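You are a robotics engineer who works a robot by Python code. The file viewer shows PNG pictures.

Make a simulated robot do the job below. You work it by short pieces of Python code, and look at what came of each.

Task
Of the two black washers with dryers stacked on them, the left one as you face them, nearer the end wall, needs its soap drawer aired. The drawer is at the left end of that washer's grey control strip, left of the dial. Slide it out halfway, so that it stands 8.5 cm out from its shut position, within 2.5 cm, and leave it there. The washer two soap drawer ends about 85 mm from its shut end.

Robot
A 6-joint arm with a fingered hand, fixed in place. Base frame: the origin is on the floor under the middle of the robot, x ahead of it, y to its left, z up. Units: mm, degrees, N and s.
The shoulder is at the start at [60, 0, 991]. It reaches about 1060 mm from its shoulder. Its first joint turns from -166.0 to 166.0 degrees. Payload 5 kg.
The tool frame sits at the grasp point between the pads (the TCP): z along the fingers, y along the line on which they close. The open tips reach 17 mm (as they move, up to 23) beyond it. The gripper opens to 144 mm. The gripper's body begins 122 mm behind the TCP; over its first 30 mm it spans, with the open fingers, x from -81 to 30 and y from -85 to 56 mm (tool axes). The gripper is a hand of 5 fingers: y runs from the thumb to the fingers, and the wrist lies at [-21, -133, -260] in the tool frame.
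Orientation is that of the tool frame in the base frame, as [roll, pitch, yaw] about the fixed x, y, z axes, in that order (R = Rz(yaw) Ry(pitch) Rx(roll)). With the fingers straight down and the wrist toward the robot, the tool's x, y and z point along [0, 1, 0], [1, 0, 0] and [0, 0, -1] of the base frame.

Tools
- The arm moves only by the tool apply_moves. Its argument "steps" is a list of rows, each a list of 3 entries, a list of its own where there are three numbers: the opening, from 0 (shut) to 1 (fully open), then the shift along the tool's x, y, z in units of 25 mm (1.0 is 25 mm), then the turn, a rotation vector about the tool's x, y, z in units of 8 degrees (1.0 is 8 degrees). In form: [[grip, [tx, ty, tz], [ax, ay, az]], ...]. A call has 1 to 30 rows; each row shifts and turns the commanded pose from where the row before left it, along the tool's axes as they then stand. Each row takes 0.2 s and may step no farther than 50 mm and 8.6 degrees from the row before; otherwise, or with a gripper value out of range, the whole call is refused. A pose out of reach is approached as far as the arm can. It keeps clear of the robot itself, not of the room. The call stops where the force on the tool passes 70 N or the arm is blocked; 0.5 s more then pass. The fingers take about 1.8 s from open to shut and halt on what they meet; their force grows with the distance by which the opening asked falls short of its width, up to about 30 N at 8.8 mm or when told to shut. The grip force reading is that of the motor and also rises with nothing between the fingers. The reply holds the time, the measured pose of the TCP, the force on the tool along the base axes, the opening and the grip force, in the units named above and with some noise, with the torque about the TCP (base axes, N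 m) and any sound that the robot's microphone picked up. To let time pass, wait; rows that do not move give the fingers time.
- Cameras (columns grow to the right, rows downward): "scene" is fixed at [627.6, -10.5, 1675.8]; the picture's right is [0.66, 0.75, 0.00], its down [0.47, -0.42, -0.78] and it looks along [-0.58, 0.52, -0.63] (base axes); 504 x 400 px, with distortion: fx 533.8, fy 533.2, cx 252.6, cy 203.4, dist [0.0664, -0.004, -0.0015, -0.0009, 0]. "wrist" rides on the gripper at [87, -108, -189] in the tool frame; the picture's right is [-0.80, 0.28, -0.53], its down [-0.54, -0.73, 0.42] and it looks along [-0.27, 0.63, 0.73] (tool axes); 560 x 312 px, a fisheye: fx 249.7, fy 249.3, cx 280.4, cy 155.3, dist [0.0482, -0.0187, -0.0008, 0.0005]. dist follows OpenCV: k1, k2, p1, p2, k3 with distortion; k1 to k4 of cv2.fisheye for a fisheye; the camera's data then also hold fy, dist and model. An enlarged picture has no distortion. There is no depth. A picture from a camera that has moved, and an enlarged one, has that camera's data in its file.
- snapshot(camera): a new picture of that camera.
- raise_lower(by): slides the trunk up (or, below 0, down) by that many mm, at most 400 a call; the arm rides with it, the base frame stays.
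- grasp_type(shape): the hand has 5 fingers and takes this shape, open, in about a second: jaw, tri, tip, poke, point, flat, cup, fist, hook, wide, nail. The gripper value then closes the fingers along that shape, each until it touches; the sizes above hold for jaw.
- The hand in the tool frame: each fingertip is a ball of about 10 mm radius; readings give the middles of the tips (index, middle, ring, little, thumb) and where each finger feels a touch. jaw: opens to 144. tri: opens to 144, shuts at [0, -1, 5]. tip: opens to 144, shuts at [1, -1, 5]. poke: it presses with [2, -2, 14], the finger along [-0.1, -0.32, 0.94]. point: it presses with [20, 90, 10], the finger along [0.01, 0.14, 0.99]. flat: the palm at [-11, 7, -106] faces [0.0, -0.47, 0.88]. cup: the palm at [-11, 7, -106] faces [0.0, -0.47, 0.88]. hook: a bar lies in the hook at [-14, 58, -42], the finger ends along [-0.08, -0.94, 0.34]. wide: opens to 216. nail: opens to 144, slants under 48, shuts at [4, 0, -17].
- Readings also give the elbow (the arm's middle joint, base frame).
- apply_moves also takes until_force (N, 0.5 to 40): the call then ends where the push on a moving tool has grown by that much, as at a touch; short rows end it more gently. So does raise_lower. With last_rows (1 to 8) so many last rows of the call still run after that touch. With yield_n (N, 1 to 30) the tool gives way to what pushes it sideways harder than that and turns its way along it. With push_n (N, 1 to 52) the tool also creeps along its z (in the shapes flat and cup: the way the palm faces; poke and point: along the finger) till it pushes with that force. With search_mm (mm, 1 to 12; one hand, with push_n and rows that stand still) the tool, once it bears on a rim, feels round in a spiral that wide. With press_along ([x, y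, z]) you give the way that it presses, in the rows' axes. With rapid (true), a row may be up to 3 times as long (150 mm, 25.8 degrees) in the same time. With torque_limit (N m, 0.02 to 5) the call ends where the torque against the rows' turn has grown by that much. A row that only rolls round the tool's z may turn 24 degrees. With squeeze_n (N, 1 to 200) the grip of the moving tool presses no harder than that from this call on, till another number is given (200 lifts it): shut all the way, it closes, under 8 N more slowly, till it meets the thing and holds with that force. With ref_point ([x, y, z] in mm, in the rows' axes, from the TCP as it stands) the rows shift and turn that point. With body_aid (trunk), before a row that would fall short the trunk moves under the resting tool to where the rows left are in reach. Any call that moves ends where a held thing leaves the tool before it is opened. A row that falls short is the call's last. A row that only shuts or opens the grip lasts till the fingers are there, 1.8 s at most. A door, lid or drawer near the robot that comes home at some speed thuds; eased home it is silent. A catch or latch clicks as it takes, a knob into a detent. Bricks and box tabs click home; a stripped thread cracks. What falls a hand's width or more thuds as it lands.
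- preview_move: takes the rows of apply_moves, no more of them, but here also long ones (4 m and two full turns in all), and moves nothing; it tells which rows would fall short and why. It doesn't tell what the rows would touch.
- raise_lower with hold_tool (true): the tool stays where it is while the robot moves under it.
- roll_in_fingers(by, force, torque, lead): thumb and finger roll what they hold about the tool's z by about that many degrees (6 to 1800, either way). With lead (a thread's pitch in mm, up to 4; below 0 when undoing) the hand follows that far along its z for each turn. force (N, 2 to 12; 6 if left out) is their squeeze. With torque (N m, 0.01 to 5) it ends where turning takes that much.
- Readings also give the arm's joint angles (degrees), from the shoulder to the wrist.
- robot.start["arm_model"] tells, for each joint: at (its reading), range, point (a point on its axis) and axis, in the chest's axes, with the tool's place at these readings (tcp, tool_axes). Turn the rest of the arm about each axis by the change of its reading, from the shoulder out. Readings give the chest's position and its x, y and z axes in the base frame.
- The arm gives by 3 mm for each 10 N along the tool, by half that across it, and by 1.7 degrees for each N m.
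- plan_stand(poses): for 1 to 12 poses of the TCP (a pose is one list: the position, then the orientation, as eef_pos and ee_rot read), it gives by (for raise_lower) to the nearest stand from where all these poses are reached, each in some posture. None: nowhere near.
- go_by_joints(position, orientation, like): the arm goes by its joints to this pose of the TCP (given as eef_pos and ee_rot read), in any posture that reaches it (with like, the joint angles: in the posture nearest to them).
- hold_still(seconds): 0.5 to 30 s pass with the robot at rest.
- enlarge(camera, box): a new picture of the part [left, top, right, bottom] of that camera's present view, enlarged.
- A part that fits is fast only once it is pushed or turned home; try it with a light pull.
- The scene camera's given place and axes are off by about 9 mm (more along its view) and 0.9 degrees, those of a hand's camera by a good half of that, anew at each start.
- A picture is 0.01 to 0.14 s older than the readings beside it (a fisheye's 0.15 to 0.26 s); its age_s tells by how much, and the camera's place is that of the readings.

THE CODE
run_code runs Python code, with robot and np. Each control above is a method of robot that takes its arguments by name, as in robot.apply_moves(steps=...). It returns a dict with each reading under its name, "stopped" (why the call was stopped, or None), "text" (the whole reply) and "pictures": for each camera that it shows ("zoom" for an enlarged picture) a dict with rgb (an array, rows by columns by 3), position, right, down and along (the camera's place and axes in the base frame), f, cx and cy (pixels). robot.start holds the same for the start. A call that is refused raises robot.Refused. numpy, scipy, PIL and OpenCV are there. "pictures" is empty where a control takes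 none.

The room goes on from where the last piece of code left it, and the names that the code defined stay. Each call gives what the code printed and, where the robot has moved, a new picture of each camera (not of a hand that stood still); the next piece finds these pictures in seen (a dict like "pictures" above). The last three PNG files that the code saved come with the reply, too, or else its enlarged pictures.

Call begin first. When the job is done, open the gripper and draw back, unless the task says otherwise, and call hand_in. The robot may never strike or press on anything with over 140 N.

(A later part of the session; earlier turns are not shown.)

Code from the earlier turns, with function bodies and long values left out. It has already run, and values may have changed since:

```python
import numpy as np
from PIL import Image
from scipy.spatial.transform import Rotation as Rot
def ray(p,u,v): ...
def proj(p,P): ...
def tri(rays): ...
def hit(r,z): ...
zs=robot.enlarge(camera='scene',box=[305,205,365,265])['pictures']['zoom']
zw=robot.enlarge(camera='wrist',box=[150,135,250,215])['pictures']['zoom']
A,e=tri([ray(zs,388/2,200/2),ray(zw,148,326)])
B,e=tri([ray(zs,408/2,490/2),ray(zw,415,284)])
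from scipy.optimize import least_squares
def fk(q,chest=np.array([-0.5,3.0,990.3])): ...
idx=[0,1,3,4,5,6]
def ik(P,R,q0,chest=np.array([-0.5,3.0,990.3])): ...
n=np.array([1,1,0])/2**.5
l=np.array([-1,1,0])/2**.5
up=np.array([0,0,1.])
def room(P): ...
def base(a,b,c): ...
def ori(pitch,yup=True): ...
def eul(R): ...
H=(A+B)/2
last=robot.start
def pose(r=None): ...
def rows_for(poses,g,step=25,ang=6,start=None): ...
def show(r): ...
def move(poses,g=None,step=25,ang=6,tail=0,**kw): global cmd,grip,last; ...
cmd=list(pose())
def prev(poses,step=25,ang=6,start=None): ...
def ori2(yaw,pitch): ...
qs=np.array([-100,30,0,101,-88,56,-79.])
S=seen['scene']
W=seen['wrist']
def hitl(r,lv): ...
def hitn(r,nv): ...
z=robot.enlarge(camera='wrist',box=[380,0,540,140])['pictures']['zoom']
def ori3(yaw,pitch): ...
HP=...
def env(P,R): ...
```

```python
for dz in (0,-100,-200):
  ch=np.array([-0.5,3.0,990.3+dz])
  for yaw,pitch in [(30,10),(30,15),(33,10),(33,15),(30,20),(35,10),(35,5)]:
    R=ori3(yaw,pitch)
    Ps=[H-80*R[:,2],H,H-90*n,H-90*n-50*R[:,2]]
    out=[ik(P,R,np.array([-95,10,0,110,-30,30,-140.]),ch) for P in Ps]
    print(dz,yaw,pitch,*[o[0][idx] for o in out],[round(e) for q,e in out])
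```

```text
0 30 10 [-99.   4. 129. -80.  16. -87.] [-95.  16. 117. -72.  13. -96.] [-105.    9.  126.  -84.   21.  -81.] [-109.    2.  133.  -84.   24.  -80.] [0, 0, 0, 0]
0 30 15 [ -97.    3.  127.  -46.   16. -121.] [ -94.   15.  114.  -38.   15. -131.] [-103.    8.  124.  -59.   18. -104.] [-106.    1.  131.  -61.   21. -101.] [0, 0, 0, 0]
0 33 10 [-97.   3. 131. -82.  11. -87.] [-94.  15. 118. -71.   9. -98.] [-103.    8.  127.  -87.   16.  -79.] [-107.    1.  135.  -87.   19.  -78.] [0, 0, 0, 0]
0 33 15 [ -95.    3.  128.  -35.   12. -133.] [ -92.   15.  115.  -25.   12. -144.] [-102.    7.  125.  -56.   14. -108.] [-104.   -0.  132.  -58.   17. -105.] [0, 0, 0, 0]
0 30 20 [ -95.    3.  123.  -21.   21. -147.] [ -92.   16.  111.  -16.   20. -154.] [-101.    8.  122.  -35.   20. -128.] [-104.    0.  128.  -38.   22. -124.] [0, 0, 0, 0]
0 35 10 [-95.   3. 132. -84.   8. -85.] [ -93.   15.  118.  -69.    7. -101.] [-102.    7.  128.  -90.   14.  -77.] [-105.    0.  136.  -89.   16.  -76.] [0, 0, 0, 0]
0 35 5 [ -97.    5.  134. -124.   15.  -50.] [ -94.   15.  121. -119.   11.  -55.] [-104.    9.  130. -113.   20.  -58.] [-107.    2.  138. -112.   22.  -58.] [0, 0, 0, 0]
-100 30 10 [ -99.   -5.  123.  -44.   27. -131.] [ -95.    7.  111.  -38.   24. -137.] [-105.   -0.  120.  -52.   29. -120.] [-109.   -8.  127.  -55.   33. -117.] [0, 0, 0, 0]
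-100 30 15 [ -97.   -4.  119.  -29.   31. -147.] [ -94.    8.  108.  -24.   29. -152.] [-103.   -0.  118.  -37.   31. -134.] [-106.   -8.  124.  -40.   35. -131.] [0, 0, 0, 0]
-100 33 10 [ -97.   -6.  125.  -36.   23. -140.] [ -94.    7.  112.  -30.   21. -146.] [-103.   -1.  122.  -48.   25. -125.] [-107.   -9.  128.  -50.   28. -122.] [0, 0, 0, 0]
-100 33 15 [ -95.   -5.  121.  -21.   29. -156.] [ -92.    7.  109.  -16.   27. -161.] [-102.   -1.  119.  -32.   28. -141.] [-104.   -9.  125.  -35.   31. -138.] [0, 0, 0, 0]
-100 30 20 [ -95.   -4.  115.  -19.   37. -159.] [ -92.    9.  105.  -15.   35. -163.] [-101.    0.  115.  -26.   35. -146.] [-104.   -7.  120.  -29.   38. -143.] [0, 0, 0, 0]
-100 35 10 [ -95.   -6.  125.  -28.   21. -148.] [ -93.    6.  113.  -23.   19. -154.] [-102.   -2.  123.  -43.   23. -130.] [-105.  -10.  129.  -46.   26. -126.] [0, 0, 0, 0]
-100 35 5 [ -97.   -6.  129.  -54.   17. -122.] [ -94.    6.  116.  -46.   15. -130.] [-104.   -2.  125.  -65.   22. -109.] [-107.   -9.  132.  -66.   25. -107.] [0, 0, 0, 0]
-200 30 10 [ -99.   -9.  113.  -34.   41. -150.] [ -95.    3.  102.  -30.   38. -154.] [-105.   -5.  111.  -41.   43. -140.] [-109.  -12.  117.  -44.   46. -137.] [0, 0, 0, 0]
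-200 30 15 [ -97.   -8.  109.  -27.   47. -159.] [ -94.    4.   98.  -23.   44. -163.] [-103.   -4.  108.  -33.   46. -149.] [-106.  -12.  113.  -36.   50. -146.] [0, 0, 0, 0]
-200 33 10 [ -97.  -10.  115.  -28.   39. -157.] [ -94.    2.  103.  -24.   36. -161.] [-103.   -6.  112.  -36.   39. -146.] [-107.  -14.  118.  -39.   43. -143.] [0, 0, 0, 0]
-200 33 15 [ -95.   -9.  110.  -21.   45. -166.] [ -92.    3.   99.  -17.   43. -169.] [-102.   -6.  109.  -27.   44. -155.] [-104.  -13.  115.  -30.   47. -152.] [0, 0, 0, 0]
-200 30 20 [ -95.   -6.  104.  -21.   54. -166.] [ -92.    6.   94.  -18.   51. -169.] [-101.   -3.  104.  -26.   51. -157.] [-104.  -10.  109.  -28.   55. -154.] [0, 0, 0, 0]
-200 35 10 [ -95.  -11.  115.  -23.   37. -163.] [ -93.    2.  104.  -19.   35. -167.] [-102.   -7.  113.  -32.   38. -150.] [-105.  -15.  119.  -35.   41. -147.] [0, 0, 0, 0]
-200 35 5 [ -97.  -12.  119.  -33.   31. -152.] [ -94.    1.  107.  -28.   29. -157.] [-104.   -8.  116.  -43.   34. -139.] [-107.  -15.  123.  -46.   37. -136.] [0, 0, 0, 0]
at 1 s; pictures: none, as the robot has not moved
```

```python
Rg=ori3(33,12)
ch=np.array([-0.5,3.0,890.3])
qpre,e=ik(H-110*Rg[:,2],Rg,np.array([-95,10,0,110,-30,30,-140.]),ch);print(qpre,e)
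q0=np.array(last['joint angles'])
print(fk(q0)[0],cmd[0])
qm=np.array([-102,5,0,95,-70,108,20.])
path=[]
for qa,qb,N in ((q0,qm,6),(qm,qpre,20)):
  for s in np.linspace(0,1,N+1)[1:]:
    q=qa+(qb-qa)*s;P,R,pts=fk(q);path.append((P,R))
    print(q[idx],room(P),*env(P,R))
print(env(*cmd))
```

```text
[ -98.  -11.    0.  127.  -30.   27. -146.] 6.075878641549742e-13
[  40.  616. 1047.] [  40.  619. 1045.]
[-104.   24.   69.  -76.  118.   55.] [ 451.  384. 1049.] [ 558.  475. 1157.] [ 474.  576. 1263.] [ 325.  255. 1030.]
[-104.   21.   74.  -74.  116.   48.] [ 437.  359. 1051.] [ 553.  451. 1166.] [ 454.  560. 1259.] [ 313.  234. 1027.]
[-103.   17.   79.  -73.  114.   41.] [ 423.  333. 1051.] [ 545.  424. 1174.] [ 431.  541. 1255.] [ 303.  214. 1022.]
[-103.   13.   85.  -72.  112.   34.] [ 408.  306. 1051.] [ 533.  395. 1180.] [ 406.  519. 1249.] [ 295.  195. 1016.]
[-102.    9.   90.  -71.  110.   27.] [ 394.  278. 1050.] [ 519.  365. 1186.] [ 379.  494. 1243.] [ 289.  177. 1008.]
[-102.    5.   95.  -70.  108.   20.] [ 380.  250. 1047.] [ 502.  334. 1189.] [ 350.  465. 1237.] [279. 159. 999.]
[-102.    4.   97.  -68.  104.   12.] [ 382.  244. 1043.] [ 514.  331. 1190.] [ 336.  454. 1231.] [256. 161. 988.]
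[-102.    3.   98.  -66.  100.    3.] [ 384.  239. 1039.] [ 521.  346. 1190.] [ 321.  444. 1225.] [237. 147. 977.]
[-101.    3.  100.  -64.   96.   -5.] [ 389.  235. 1036.] [ 525.  358. 1190.] [ 307.  430. 1221.] [221. 137. 967.]
[-101.    2.  101.  -62.   92.  -13.] [ 394.  231. 1032.] [ 526.  367. 1189.] [ 295.  412. 1217.] [210. 131. 958.]
[-101.    1.  103.  -60.   88.  -21.] [ 400.  229. 1028.] [ 531.  373. 1187.] [ 289.  391. 1213.] [198. 131. 950.]
[-101.    0.  105.  -58.   84.  -30.] [ 408.  229. 1025.] [ 534.  376. 1184.] [ 285.  368. 1210.] [191. 136. 942.]
[-100.   -0.  106.  -56.   79.  -38.] [ 415.  230. 1021.] [ 534.  376. 1181.] [ 283.  343. 1207.] [188. 146. 934.]
[-100.   -1.  108.  -54.   75.  -46.] [ 424.  233. 1018.] [ 532.  382. 1178.] [ 284.  321. 1205.] [189. 151. 928.]
[-100.   -2.  109.  -52.   71.  -55.] [ 432.  237. 1015.] [ 527.  396. 1174.] [ 287.  305. 1202.] [195. 150. 922.]
[-100.   -3.  111.  -50.   67.  -63.] [ 440.  244. 1013.] [ 519.  407. 1171.] [ 292.  289. 1199.] [204. 153. 916.]
[-100.   -4.  113.  -48.   63.  -71.] [ 447.  252. 1010.] [ 521.  416. 1167.] [ 302.  273. 1196.] [214. 161. 912.]
[-99.  -4. 114. -46.  59. -79.] [ 454.  262. 1008.] [ 530.  421. 1164.] [ 316.  258. 1194.] [224. 157. 908.]
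[-99.  -5. 116. -44.  55. -88.] [ 459.  273. 1007.] [ 534.  423. 1161.] [ 330.  245. 1191.] [236. 148. 905.]
[-99.  -6. 117. -42.  51. -96.] [ 464.  285. 1007.] [ 533.  422. 1158.] [ 343.  233. 1189.] [251. 142. 902.]
[ -99.   -7.  119.  -40.   47. -104.] [ 467.  298. 1007.] [ 528.  419. 1155.] [ 355.  222. 1187.] [268. 141. 901.]
[ -98.   -8.  121.  -38.   43. -113.] [ 468.  311. 1008.] [ 519.  423. 1152.] [ 366.  219. 1186.] [287. 138. 901.]
[ -98.   -8.  122.  -36.   39. -121.] [ 468.  325. 1010.] [ 519.  430. 1149.] [ 382.  220. 1185.] [298. 137. 902.]
[ -98.   -9.  124.  -34.   35. -129.] [ 466.  339. 1013.] [ 520.  436. 1146.] [ 397.  222. 1185.] [307. 138. 904.]
[ -98.  -10.  125.  -32.   31. -137.] [ 463.  353. 1016.] [ 516.  440. 1143.] [ 410.  226. 1186.] [314. 142. 908.]
[ -98.  -11.  127.  -30.   27. -146.] [ 458.  365. 1021.] [ 509.  443. 1139.] [ 418.  231. 1187.] [311. 148. 913.]
(array([ 562.,  500., 1146.]), array([ 494.,  590., 1264.]), array([ 341.,  278., 1029.]))
at 1 s; pictures: none, as the robot has not moved
```

```python
path2=path[:6]+[(P-n*40*np.sin(np.pi*(i+1)/20)**1+l*25*np.sin(np.pi*(i+1)/20),R) for i,(P,R) in enumerate(path[6:])]
q=q0
for P,R in path2:
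    q,e=ik(P,R,q); pts=room(HP@R.T+P)
    print(q[idx],round(e),pts[:,0].max().round(),pts[pts[:,2]>1100][:,0].max().round())
grip=0.35
rows=rows_for(path2,grip,35,8.4);print(len(rows))
print(robot.preview_move(steps=rows[:30])['text'])
```

```text
[-104.   25.   69.  -76.  118.   55.] 0 558.0 558.0
[-104.   21.   74.  -74.  116.   48.] 0 553.0 553.0
[-103.   17.   79.  -73.  114.   41.] 0 545.0 545.0
[-103.   13.   85.  -72.  112.   34.] 0 533.0 533.0
[-102.    9.   90.  -71.  110.   27.] 0 519.0 519.0
[-102.    5.   95.  -70.  108.   20.] 0 502.0 502.0
[-103.    4.   97.  -68.  105.   12.] 0 507.0 507.0
[-103.    3.   98.  -66.  101.    4.] 0 509.0 509.0
[-104.    3.  100.  -65.   98.   -4.] 0 507.0 507.0
[-105.    2.  101.  -63.   94.  -11.] 0 502.0 500.0
[-105.    1.  103.  -61.   91.  -19.] 0 503.0 369.0
[-106.    0.  105.  -59.   87.  -27.] 0 502.0 391.0
[-106.   -0.  106.  -58.   83.  -35.] 0 499.0 413.0
[-106.   -1.  108.  -56.   79.  -42.] 0 494.0 433.0
[-106.   -2.  109.  -54.   75.  -50.] 0 487.0 452.0
[-106.   -3.  111.  -53.   71.  -58.] 0 479.0 468.0
[-106.   -4.  113.  -51.   67.  -66.] 0 482.0 482.0
[-106.   -4.  114.  -49.   63.  -74.] 0 492.0 492.0
[-105.   -5.  116.  -47.   58.  -82.] 0 498.0 498.0
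[-104.   -6.  118.  -46.   54.  -91.] 0 501.0 501.0
[-104.   -7.  119.  -44.   50.  -99.] 0 500.0 500.0
[-103.   -8.  121.  -42.   45. -108.] 0 495.0 495.0
[-101.   -8.  122.  -39.   40. -117.] 0 501.0 487.0
[-100.   -9.  124.  -37.   36. -126.] 0 507.0 476.0
[ -99.  -10.  126.  -34.   31. -135.] 0 510.0 463.0
[ -98.  -11.  127.  -30.   27. -146.] 0 509.0 509.0
52
every row is in reach
fingertips at the last pose, as now bent (base frame): [[59.0, 507.0, 954.0], [70.0, 526.0, 965.0], [74.0, 545.0, 980.0], [63.0, 561.0, 1007.0], [126.0, 408.0, 1067.0]]
at 1 s; pictures: scene, wrist
```

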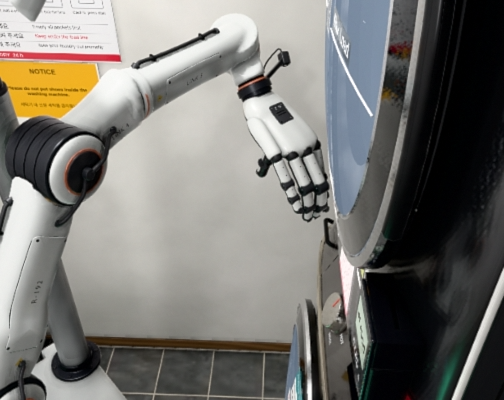

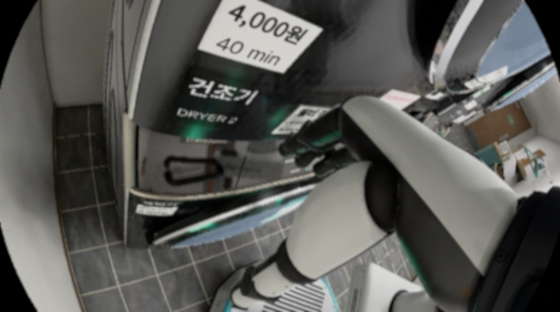

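```python
np.set_printoptions(precision=1,suppress=True)
path2=path[:6]+[(P-n*32*np.sin(np.pi*(i+1)/20),R) for i,(P,R) in enumerate(path[6:])]
def move(poses,g=None,step=25,ang=6,tail=0,**kw):
    global last,cmd,grip
    if g is not None: grip=g
    rows=rows_for(poses,grip,step,ang)+[[float(grip),[0,0,0],[0,0,0]]]*tail
    for i in range(0,len(rows),30):
        r=robot.apply_moves(steps=rows[i:i+30],**kw); last=r; show(r)
        if r['stopped'] or any('out of reach' in k for k in r):
            cmd=list(pose(r)); print(r['text']); return r
    cmd=[np.array(poses[-1][0],float),poses[-1][1]]
    return r
r=move(path2[:6],g=0.35,tail=2)
print(r['joint angles'],room(cmd[0]))
def zoomat(P,h=45,cam='wrist'):
    W=robot.snapshot(camera=cam)['pictures'][cam]
    u,v=proj(W,P)[0]
    z=robot.enlarge(camera=cam,box=[int(u-h),int(v-h),int(u+h),int(v+h)])['pictures']['zoom']
    return W,z
W1,zw1=zoomat(H);Image.fromarray(zw1['rgb']).save('a.png');print(proj(zw1,[A,B]))
```

```text
t 4.2 room [ 379.3  249.5 1046.6] rot [-167.9, 27.1, 135.1] F(room) [-0.6 -0.7  0.5] w 50.8 ff 0.1 stopped None
[-102.0, 4.1, 0.0, 95.8, -69.5, 107.2, 20.4] [ 380.2  249.6 1047.3]
Traceback (most recent call last):
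  File "code14", line 21, in <module>
    W1,zw1=zoomat(H);Image.fromarray(zw1['rgb']).save('a.png');print(proj(zw1,[A,B]))
           ~~~~~~^^^
  File "code14", line 19, in zoomat
    z=robot.enlarge(camera=cam,box=[int(u-h),int(v-h),int(u+h),int(v+h)])['pictures']['zoom']
      ~~~~~~~~~~~~~^^^^^^^^^^^^^^^^^^^^^^^^^^^^^^^^^^^^^^^^^^^^^^^^^^^^^^
Refused: -32 is not a number from 0 to 312
at 4 s; pictures: scene, wrist
```

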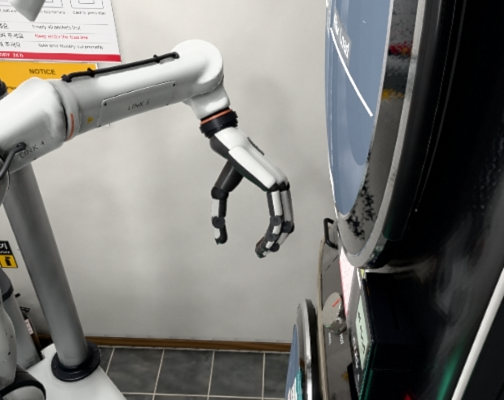

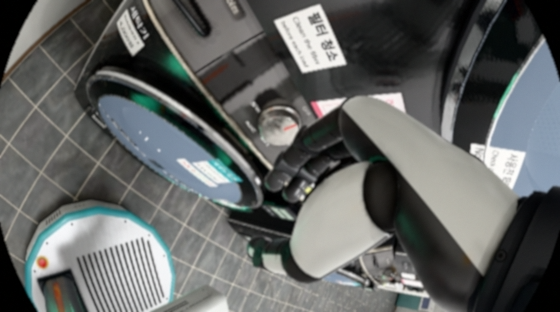

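```python
W1=seen['wrist']
def zoomat(P,h=45,cam='wrist'):
    W=robot.snapshot(camera=cam)['pictures'][cam]
    u,v=proj(W,P)[0]; Hh,Ww=W['rgb'].shape[:2]
    u=np.clip(u,h,Ww-h);v=np.clip(v,h,Hh-h)
    z=robot.enlarge(camera=cam,box=[int(u-h),int(v-h),int(u+h),int(v+h)])['pictures']['zoom']
    return W,z
rows=rows_for(path2[6:],grip,35,8.4)
print(len(rows),robot.preview_move(steps=rows[:30])['text'])
r=move(path2[6:16],step=35,ang=8.4)
print(r['joint angles'])
```

```text
40 every row is in reach
fingertips at the last pose, as now bent (base frame): [[92.0, 523.0, 971.0], [79.0, 540.0, 980.0], [63.0, 556.0, 990.0], [39.0, 562.0, 1002.0], [124.0, 524.0, 1036.0]]
t 8.7 room [ 405.5  242.8 1011.5] rot [-128.0, 28.8, -107.8] F(room) [-0.3 -0.1 -0.5] w 50.8 ff 0.1 stopped None
[-103.6, -6.3, 0.0, 114.6, -51.7, 69.2, -59.7]
at 9 s; pictures: scene, wrist
```

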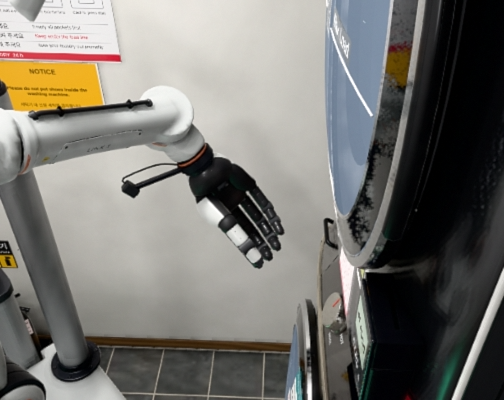

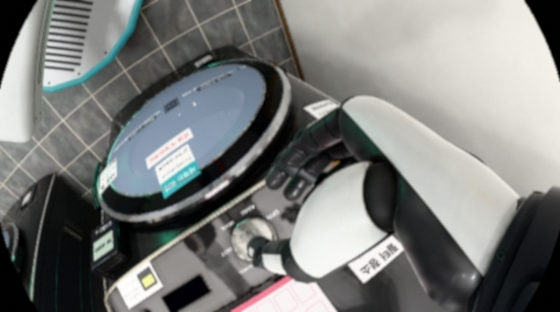

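```python
W2=seen['wrist']
r=move(path2[16:],step=35,ang=8.4,tail=2)
print(r['joint angles'])
W3,zw3=zoomat(H);Image.fromarray(zw3['rgb']).save('a.png');print(proj(zw3,[A,B]))
```

```text
t 13.2 room [ 454.5  365.3 1019.9] rot [-100.2, 6.5, -12.6] F(room) [-0.1 -0.5  0.6] w 50.8 ff 0.0 stopped None
[-97.7, -11.1, 0.0, 127.4, -30.5, 26.6, -145.3]
[[352.3 366. ]
 [223.  182.4]]
at 13 s; pictures: scene, wrist, a.png
```

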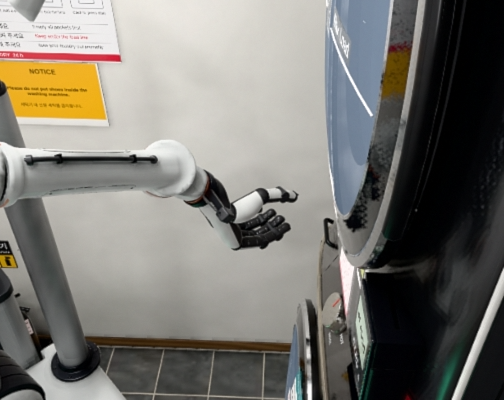

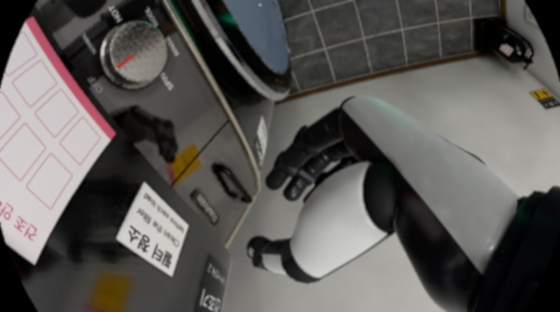

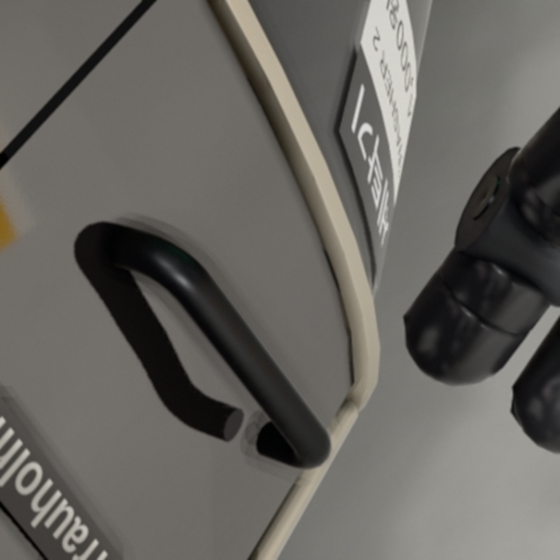

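```python
views=[(pose(),W3,zw3)]
r=robot.grasp_type(shape='tip');last=r;print(r['text'])
r=robot.apply_moves(steps=[[0.3,[0,0,0],[0,0,0]]]*2);last=r;grip=0.3;print(r['fingertips'],r['width'])
r=robot.raise_lower(by=-100);last=r;show(r);cmd[0]=cmd[0]-100*up
W4,zw4=zoomat(H);Image.fromarray(zw4['rgb']).save('a.png');print(proj(zw4,[A,B]))
views.append((pose(),W4,zw4))
print(r['joint angles'],r['chest position'])
```

```text
clock: 14.1
eef_pos: [63.1, 579.5, 1020.0]
ee_rot: [-100.2, 6.6, -12.7]
force: [0.2, 1.2, 0.4]
wrist_torque: [0.03, 0.03, 0.0]
width: 130.7
finger_force: 0.1
shape: tip
fingertips: [[2.2, 81.7, 3.3], [-11.9, -4.9, -63.7], [-36.8, -10.1, -75.6], [-51.7, -13.6, -82.2], [0.5, -80.7, 2.6]]
joint angles: [-97.6, -11.2, 0.0, 127.4, -30.4, 26.6, -145.4]
elbow: [64.3, -28.3, 1344.8]
trunk travel left (down, up): [-400.0, 190.0]
chest position: [-0.5, 0.4, 991.5]
chest axes: [[1.0, 0.0, 0.0005], [0.0, 1.0, -0.0013], [-0.0005, 0.0013, 1.0]]
[[0.4, 32.1, 4.6], [-11.8, -5.9, -67.3], [-34.8, -10.0, -77.7], [-52.2, -11.4, -88.7], [0.0, -33.3, 3.6]] 43.0
t 18.4 room [455.7 364.7 920.7] rot [-100.2, 6.6, -12.6] F(room) [-0.1 -0.6  0.2] w 43.0 ff 0.1 stopped None
[[372.4 327.6]
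 [216.7 174. ]]
[-97.6, -10.9, 0.0, 127.6, -30.9, 26.1, -144.6] [-1.3, 0.8, 893.2]
at 18 s; pictures: scene, wrist, a.png
```

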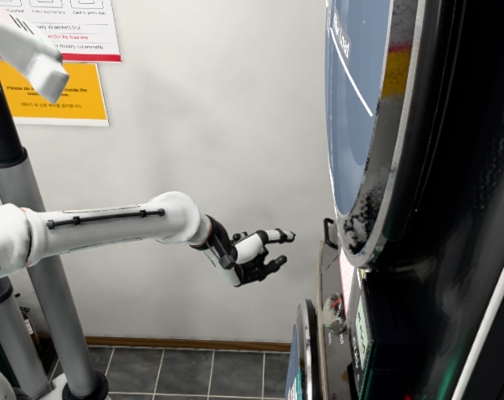

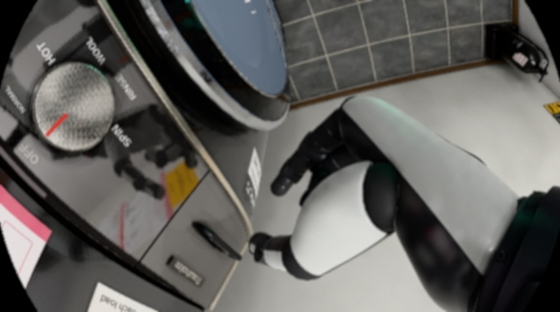

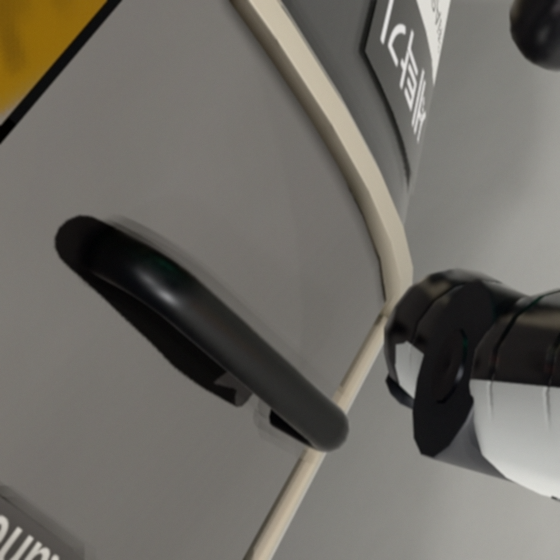

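```python
obs={'A':[(zw,148,326),(zw3,312,448),(zw4,328,430)],
'B':[(zw,415,284),(zw3,180,272),(zw4,158,285)],
'Lf':[(zw,122,264),(zw3,264,437),(zw4,274,420)],
'Rf':[(zw,420,255),(zw3,98,245),(zw4,80,240)]}
for k,o in obs.items():
    P,e=tri([ray(*a) for a in o]);print(k,room(P),np.round(e,1))
    P,e=tri([ray(*a) for a in o[1:]]);print('  ',room(P),np.round(e,1))
P,R=pose()
tips=np.array(last['fingertips'])@R.T+P
from PIL import ImageDraw
def mark(z,pts,name,rad=None,scale=1):
    im=Image.fromarray(z['rgb']);im=im.resize((im.width*scale,im.height*scale),Image.LANCZOS);d=ImageDraw.Draw(im)
    for Q in pts:
        u,v=(proj(z,Q)[0]+.5)*scale-.5
        d.line([u-5,v,u+5,v],fill='red');d.line([u,v-5,u,v+5],fill='red')
        if rad:
            rr=rad*z['f']*scale/((Q-z['position'])@z['along']);d.ellipse([u-rr,v-rr,u+rr,v+rr],outline='lime')
    im.save(name)
_,zt=zoomat(P,55);mark(zt,tips[[0,4]],'a.png',10)
_,zs2=zoomat(P+20*n,45,'scene');mark(zs2,tips[[0,4]],'b.png',10,2)
```

```text
A [552.7 464.8 923.8] [8.7 4.7 4. ]
   [557.9 465.3 924.1] [0.3 0.3]
B [550.4 392.6 924. ] [10.   4.7  5.4]
   [556.2 392.6 924.5] [0.7 0.7]
Lf [570.3 465.7 918.4] [7.4 3.5 4.2]
   [568.  457.  924.5] [0.2 0.2]
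Rf [564.4 382.7 918.2] [14.3  8.5  6.1]
   [580.1 389.3 912.8] [0.2 0.2]
at 18 s; pictures: a.png, b.png
```

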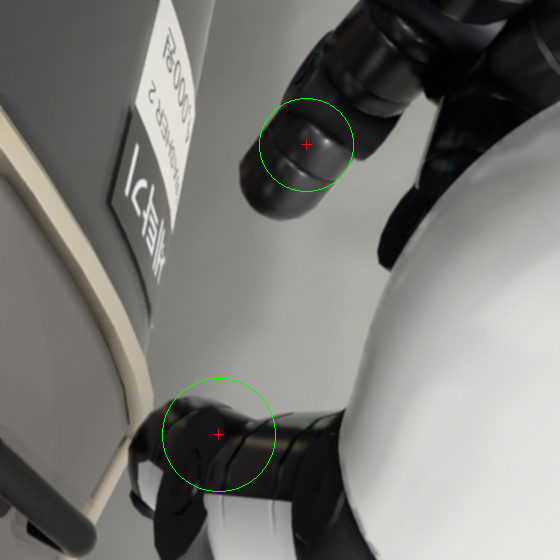

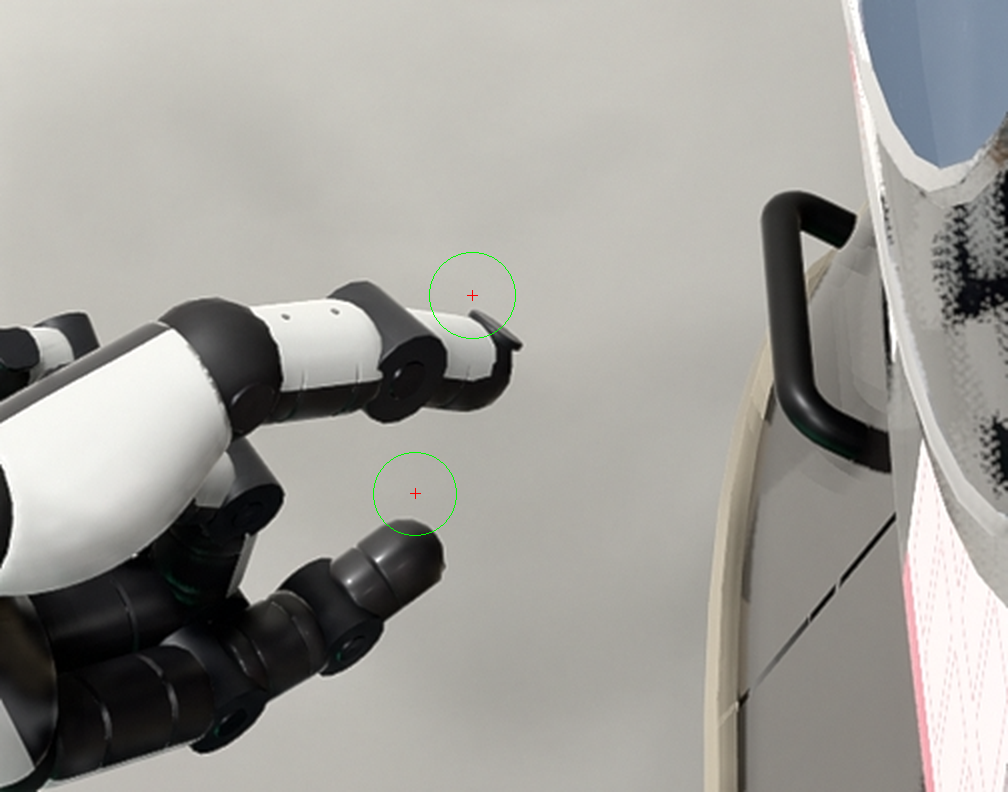

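```python
def corr(p,x):
    Rc=np.stack([p['right'],p['down'],p['along']],1).astype(float)
    q=dict(p);q['position']=np.array(p['position'])+Rc@x[:3]
    R2=Rc@Rot.from_rotvec(np.radians(x[3:])).as_matrix()
    q['right'],q['down'],q['along']=R2.T
    return q
# (camera kind, picture, point name or xyz, u, v, sigma px)
OB=[('w',zw,'A',148,326,6),('w',zw3,'A',312,448,6),('w',zw4,'A',328,430,6),('s',zs,'A',388/2,200/2,5),
    ('w',zw,'B',415,284,6),('w',zw3,'B',180,272,8),('w',zw4,'B',158,285,10),('s',zs,'B',408/2,490/2,6),
    ('w',zt,tips[0],281,177,4),('w',zt,tips[4],180,455,10),
    ('s',zs2,tips[0],405/2,558/2,2),('s',zs2,tips[4],470/2,368/2,3)]
def bundle(OB):
    names=sorted({o[2] for o in OB if isinstance(o[2],str)})
    init=[tri([ray(o[1],o[3],o[4]) for o in OB if isinstance(o[2],str) and o[2]==k])[0] for k in names]
    def f(x):
        res=[x[:3]/4,x[3:6]/.4,x[6:9]/6,x[9:12]/.6]
        for kind,p,pt,u,v,s in OB:
            Q=x[12+3*names.index(pt):15+3*names.index(pt)] if isinstance(pt,str) else pt
            res.append((proj(corr(p,x[:6] if kind=='w' else x[6:12]),Q)[0]-[u,v])/s)
        return np.concatenate(res)
    s=least_squares(f,np.r_[np.zeros(12),np.concatenate(init)],diff_step=None,x_scale=1.0)
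    print('w',s.x[:6],'s',s.x[6:12]);print(s.fun[12:].reshape(-1,2).T)
    return s.x[:6],s.x[6:12],{k:s.x[12+3*i:15+3*i] for i,k in enumerate(names)}
cw,cs,PT=bundle(OB)
for k,v in PT.items():print(k,room(v))
```

```text
w [ 4.6 -5.1 -1.3  0.2  0.2 -0.3] s [-1.  -4.5 -0.6  0.6  0.2  0.1]
[[ 0.1  0.4 -0.1  0.6  0.1 -0.   0.5 -0.  -0.4  0.6  0.4 -1.1]
 [ 0.4  0.1  0.3  0.5 -0.4 -0.1  0.3  0.2 -1.1  1.1  0.3 -1.1]]
A [548.8 461.5 921.1]
B [547.  389.  921.9]
at 18 s; pictures: none, as the robot has not moved
```

```python
A,B=PT['A'],PT['B'];H=(A+B)/2
for k,o in obs.items():
    P,e=tri([ray(corr(a[0],cw),a[1],a[2]) for a in o]);print(k,room(P),np.round(e,1))
print(room(tri([ray(corr(zs,cs),485/2,230/2)]+[ray(corr(a[0],cw),a[1],a[2]) for a in obs['Lf']])[0]))
G=H-4.2*Rg[:,2]+0.6*Rg[:,1]
r=move([(G-35*Rg[:,2],Rg)],g=0.25,step=12,until_force=5,tail=2)
print(r['fingertips'],r['joint angles'])
def look(extra=[]):
    P,R=pose();tips=np.array(last['fingertips'])@R.T+P
    _,zt=zoomat(P+10*n,50);mark(corr(zt,cw),[tips[0],tips[4],A,B,H]+extra,'a.png',None)
    _,zs_=zoomat(P+10*n,36,'scene');mark(corr(zs_,cs),[tips[0],tips[4],A,B,H]+extra,'b.png',None,2)
    return zt,zs_
zw5,zs5=look()
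```

```text
A [549.3 461.5 920.7] [0.3 0.2 0.5]
B [547.1 388.8 921.7] [0.7 0.6 0.9]
Lf [567.1 462.7 915.3] [1.9 2.  1.4]
Rf [561.4 379.1 915.8] [4.9 3.9 1.8]
[566.2 462.3 915.6]
t 21.8 room [514.5 402.9 926.4] rot [-100.2, 6.6, -12.8] F(room) [ 0.8  0.4 -0.2] w 35.9 ff 0.0 stopped None
[[0.1, 27.5, 5.6], [-12.2, -6.5, -67.3], [-34.9, -10.3, -79.0], [-52.2, -11.4, -88.7], [-0.5, -28.7, 3.9]] [-94.5, -0.6, 0.0, 116.3, -25.0, 26.2, -152.5]
at 22 s; pictures: scene, wrist, a.png, b.png
```

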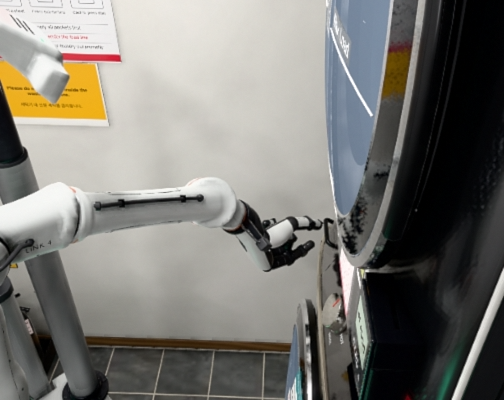

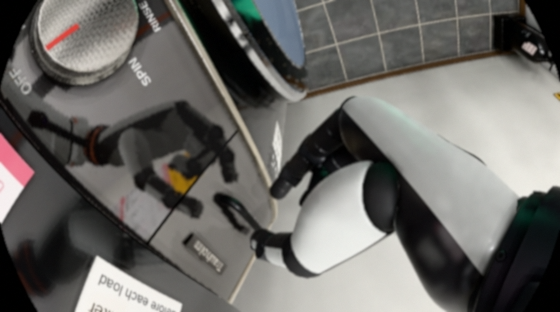

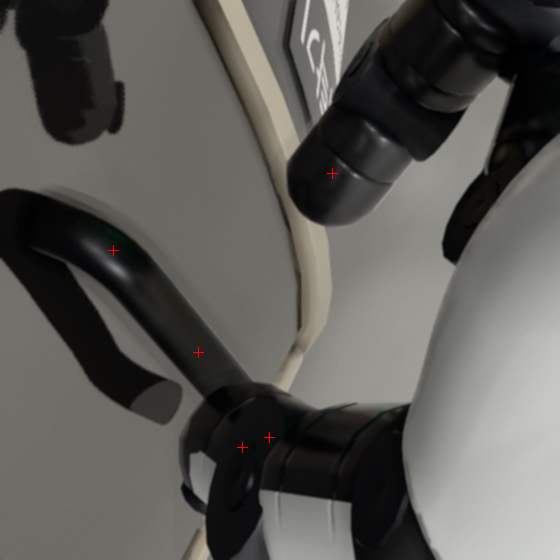

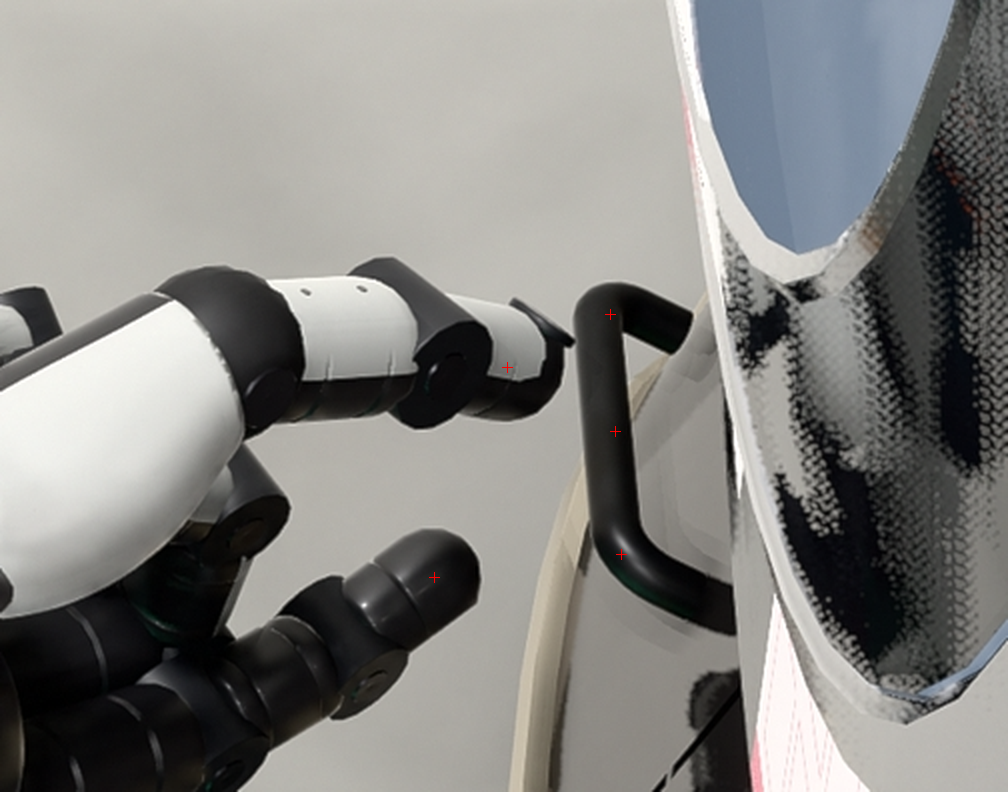

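```python
G2=G+1.5*n
r=move([(G2,Rg)],g=0.22,step=5,until_force=4,tail=2)
print(r['text'])
zw6,zs6=look()
```

```text
t 24.2 room [542.6 422.2 921.7] rot [-100.3, 6.6, -12.8] F(room) [-2.4  0.1  1.9] w 30.4 ff 0.0 stopped None
clock: 24.2
eef_pos: [85.1, 682.2, 921.7]
ee_rot: [-100.3, 6.6, -12.8]
force: [-1.8, -1.6, 1.9]
mean force: [-0.86, -1.68, 0.93]
wrist_torque: [-0.05, 0.04, 0.01]
width: 30.4
finger_force: 0.0
shape: tip
fingertips: [[0.0, 24.4, 6.1], [-12.5, -5.1, -67.2], [-34.9, -10.3, -79.0], [-53.0, -11.3, -87.1], [-0.3, -27.3, 3.4]]
touch: [[4.6, 26.6, 18.6], -, -, -, -]
joint angles: [-93.2, 4.8, 0.0, 110.9, -22.6, 25.7, -155.4]
elbow: [56.1, 68.1, 1244.8]
joints allow a turn about the tool's z of: [10.0, -50.0]
trunk travel left (down, up): [-300.0, 290.0]
chest position: [-1.4, 0.9, 893.2]
chest axes: [[1.0, 0.0001, 0.0006], [-0.0001, 1.0, -0.0015], [-0.0006, 0.0015, 1.0]]
at 24 s; pictures: scene, wrist, a.png, b.png
```

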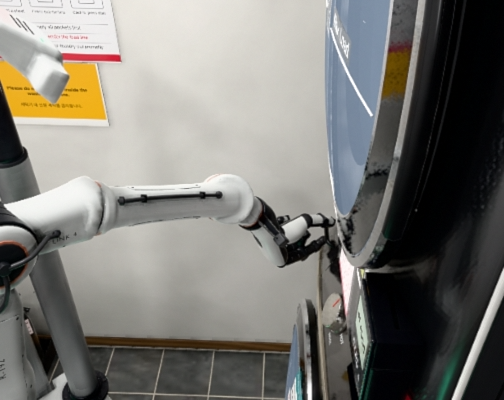

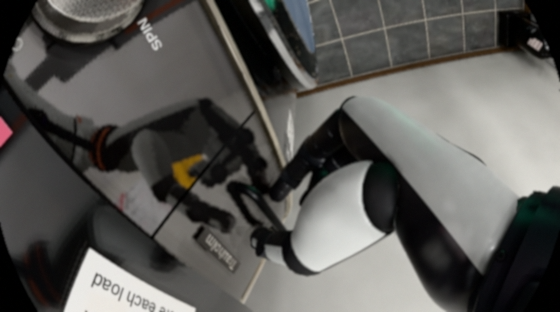

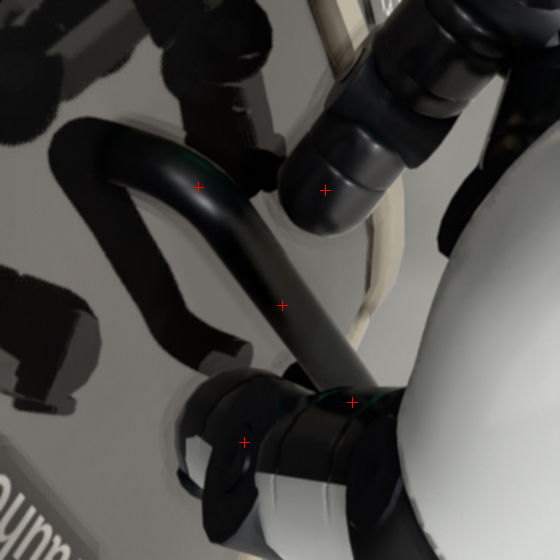

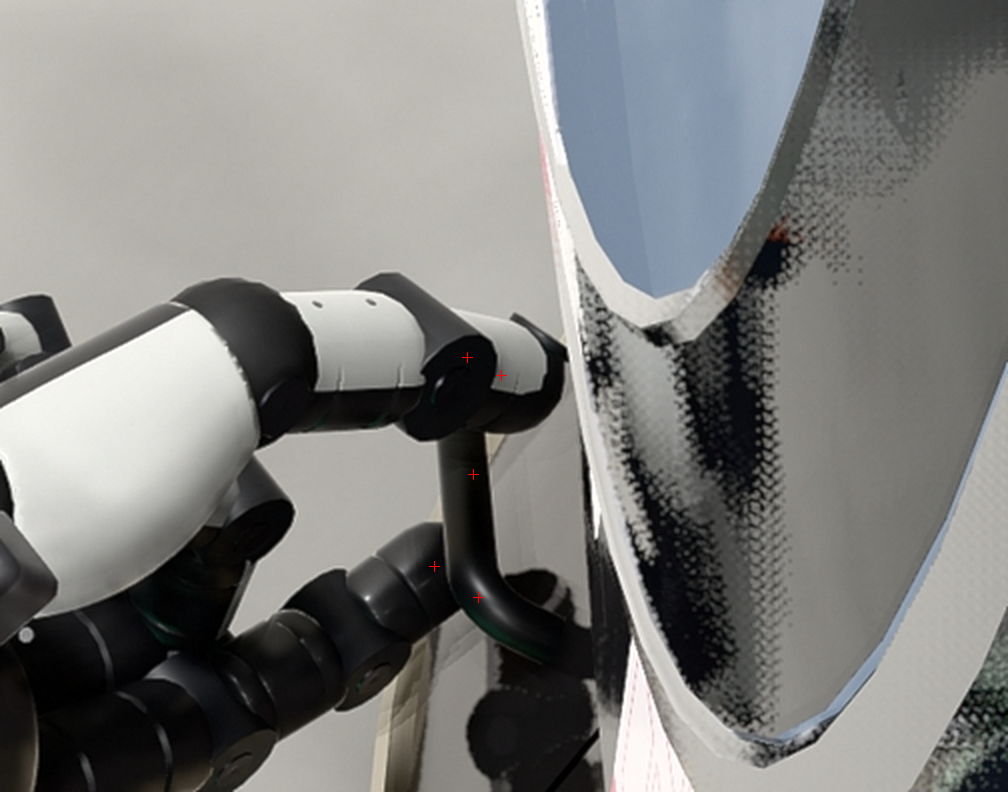

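```python
def touches(r):
    P,R=pose(r)
    for t in r.get('touch',[]):
        print('  touch',t, room(R@np.array(t,float)+P) if isinstance(t,(list,tuple,np.ndarray)) else '')
print(repr(last.get('touch')))
grip=0.0
r=robot.apply_moves(steps=[[0.0,[0,0,0],[0,0,0]]]*4);last=r;print(r['text'])
try: touches(r)
except Exception as e: print(e)
zw7,zs7=look()
```

```text
[[4.6, 26.6, 18.6], None, None, None, None]
clock: 26.1
eef_pos: [86.7, 685.5, 922.5]
ee_rot: [-100.2, 6.7, -12.7]
force: [1.6, 3.4, -0.4]
mean force: [-0.31, 0.88, 0.63]
wrist_torque: [-0.02, 0.06, 0.02]
width: 4.4
finger_force: 30.3
shape: tip
fingertips: [[2.3, 8.1, 4.3], [-12.2, -5.1, -78.2], [-34.9, -9.0, -87.7], [-52.1, -8.5, -96.6], [-0.5, -14.9, 3.0]]
touch: [[1.4, 2.6, 3.1], -, -, -, [0.0, -7.2, 1.9]]
joint angles: [-93.1, 5.0, 0.0, 110.7, -22.3, 25.5, -155.6]
elbow: [57.3, 68.3, 1244.1]
joints allow a turn about the tool's z of: [10.0, -50.0]
trunk travel left (down, up): [-300.0, 290.0]
chest position: [-0.7, 3.3, 893.6]
chest axes: [[1.0, 0.0, 0.0004], [0.0, 1.0, -0.002], [-0.0004, 0.002, 1.0]]
  touch [1.4, 2.6, 3.1] [548.8 423.9 919.3]
  touch None 
  touch None 
  touch None 
  touch [0.0, -7.2, 1.9] [549.1 424.4 929.2]
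at 26 s; pictures: scene, wrist, a.png, b.png
```

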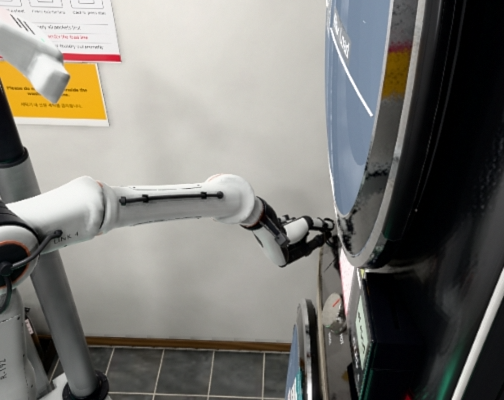

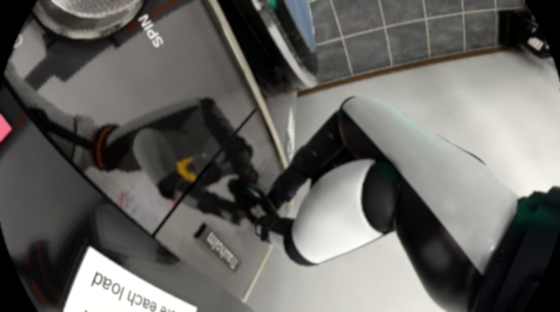

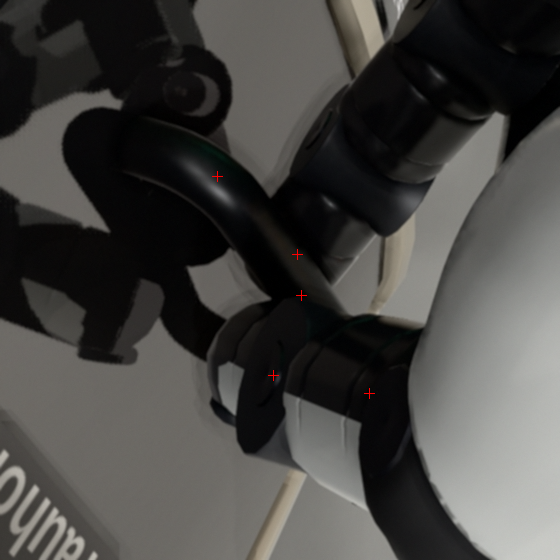

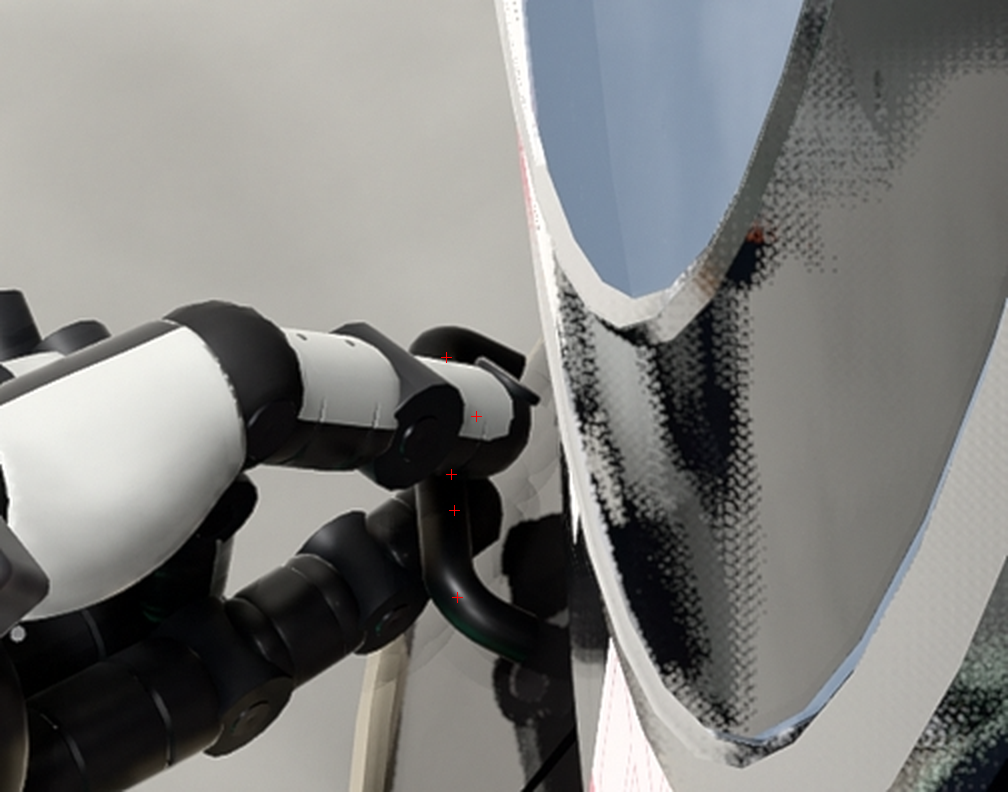

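```python
P0=pose()[0].copy();C0=cmd[0].copy()
for d in (8,16,25):
    r=move([(C0-d*n,Rg)],g=0.0,step=2.5,until_force=25,tail=2)
    print(room(r['mean force']) if 'mean force' in r else '',[ (k,r[k]) for k in r if 'sound' in k or 'hear' in k]);touches(r)
    if r['stopped']: break
print(r['text'])
zw8,zs8=look([A-25*n,B-25*n])
```

```text
t 27.5 room [537.1 423.6 922.3] rot [-100.2, 6.7, -12.7] F(room) [1.4 1.8 2. ] w 4.3 ff 30.1 stopped None
[1.7 1.4 1.8] []
  touch [1.8, 3.1, 4.4] [541.  424.4 918.3]
  touch None 
  touch None 
  touch None 
  touch [-0.2, -7.6, 2.7] [540.8 425.2 929.3]
t 28.9 room [529.6 423.2 920.1] rot [-100.2, 6.6, -12.8] F(room) [2.5 0.6 3.9] w 4.3 ff 30.4 stopped None
[1.8 0.1 3. ] []
  touch [1.7, 3.0, 4.1] [533.2 424.  916.3]
  touch None 
  touch None 
  touch None 
  touch [-0.5, -6.8, 2.5] [532.8 425.  926.4]
t 30.3 room [519.7 423.6 921.6] rot [-100.3, 6.7, -12.7] F(room) [1.8 0.1 3.3] w 4.3 ff 29.8 stopped None
[2.1 0.2 2.7] []
  touch [1.6, 3.2, 4.4] [523.5 424.6 917.5]
  touch None 
  touch None 
  touch None 
  touch [0.2, -6.9, 2.0] [522.9 424.5 928. ]
clock: 30.3
eef_pos: [68.0, 667.0, 921.6]
ee_rot: [-100.3, 6.7, -12.7]
force: [1.2, 1.4, 3.3]
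mean force: [1.31, 1.62, 2.71]
wrist_torque: [0.03, 0.03, 0.01]
width: 4.3
finger_force: 29.8
shape: tip
fingertips: [[2.3, 8.1, 4.3], [-12.3, -3.9, -83.0], [-35.8, -6.6, -93.2], [-52.7, -7.9, -100.5], [1.2, -14.7, 3.1]]
touch: [[1.6, 3.2, 4.4], -, -, -, [0.2, -6.9, 2.0]]
joint angles: [-95.7, 2.5, 0.0, 113.5, -27.1, 26.0, -149.5]
elbow: [56.5, 51.7, 1243.9]
joints allow a turn about the tool's z of: [10.0, -40.0]
trunk travel left (down, up): [-300.0, 290.0]
chest position: [-0.7, 2.9, 893.7]
chest axes: [[1.0, 0.0, 0.0005], [0.0, 1.0, -0.0016], [-0.0005, 0.0016, 1.0]]
at 30 s; pictures: scene, wrist, a.png, b.png
```

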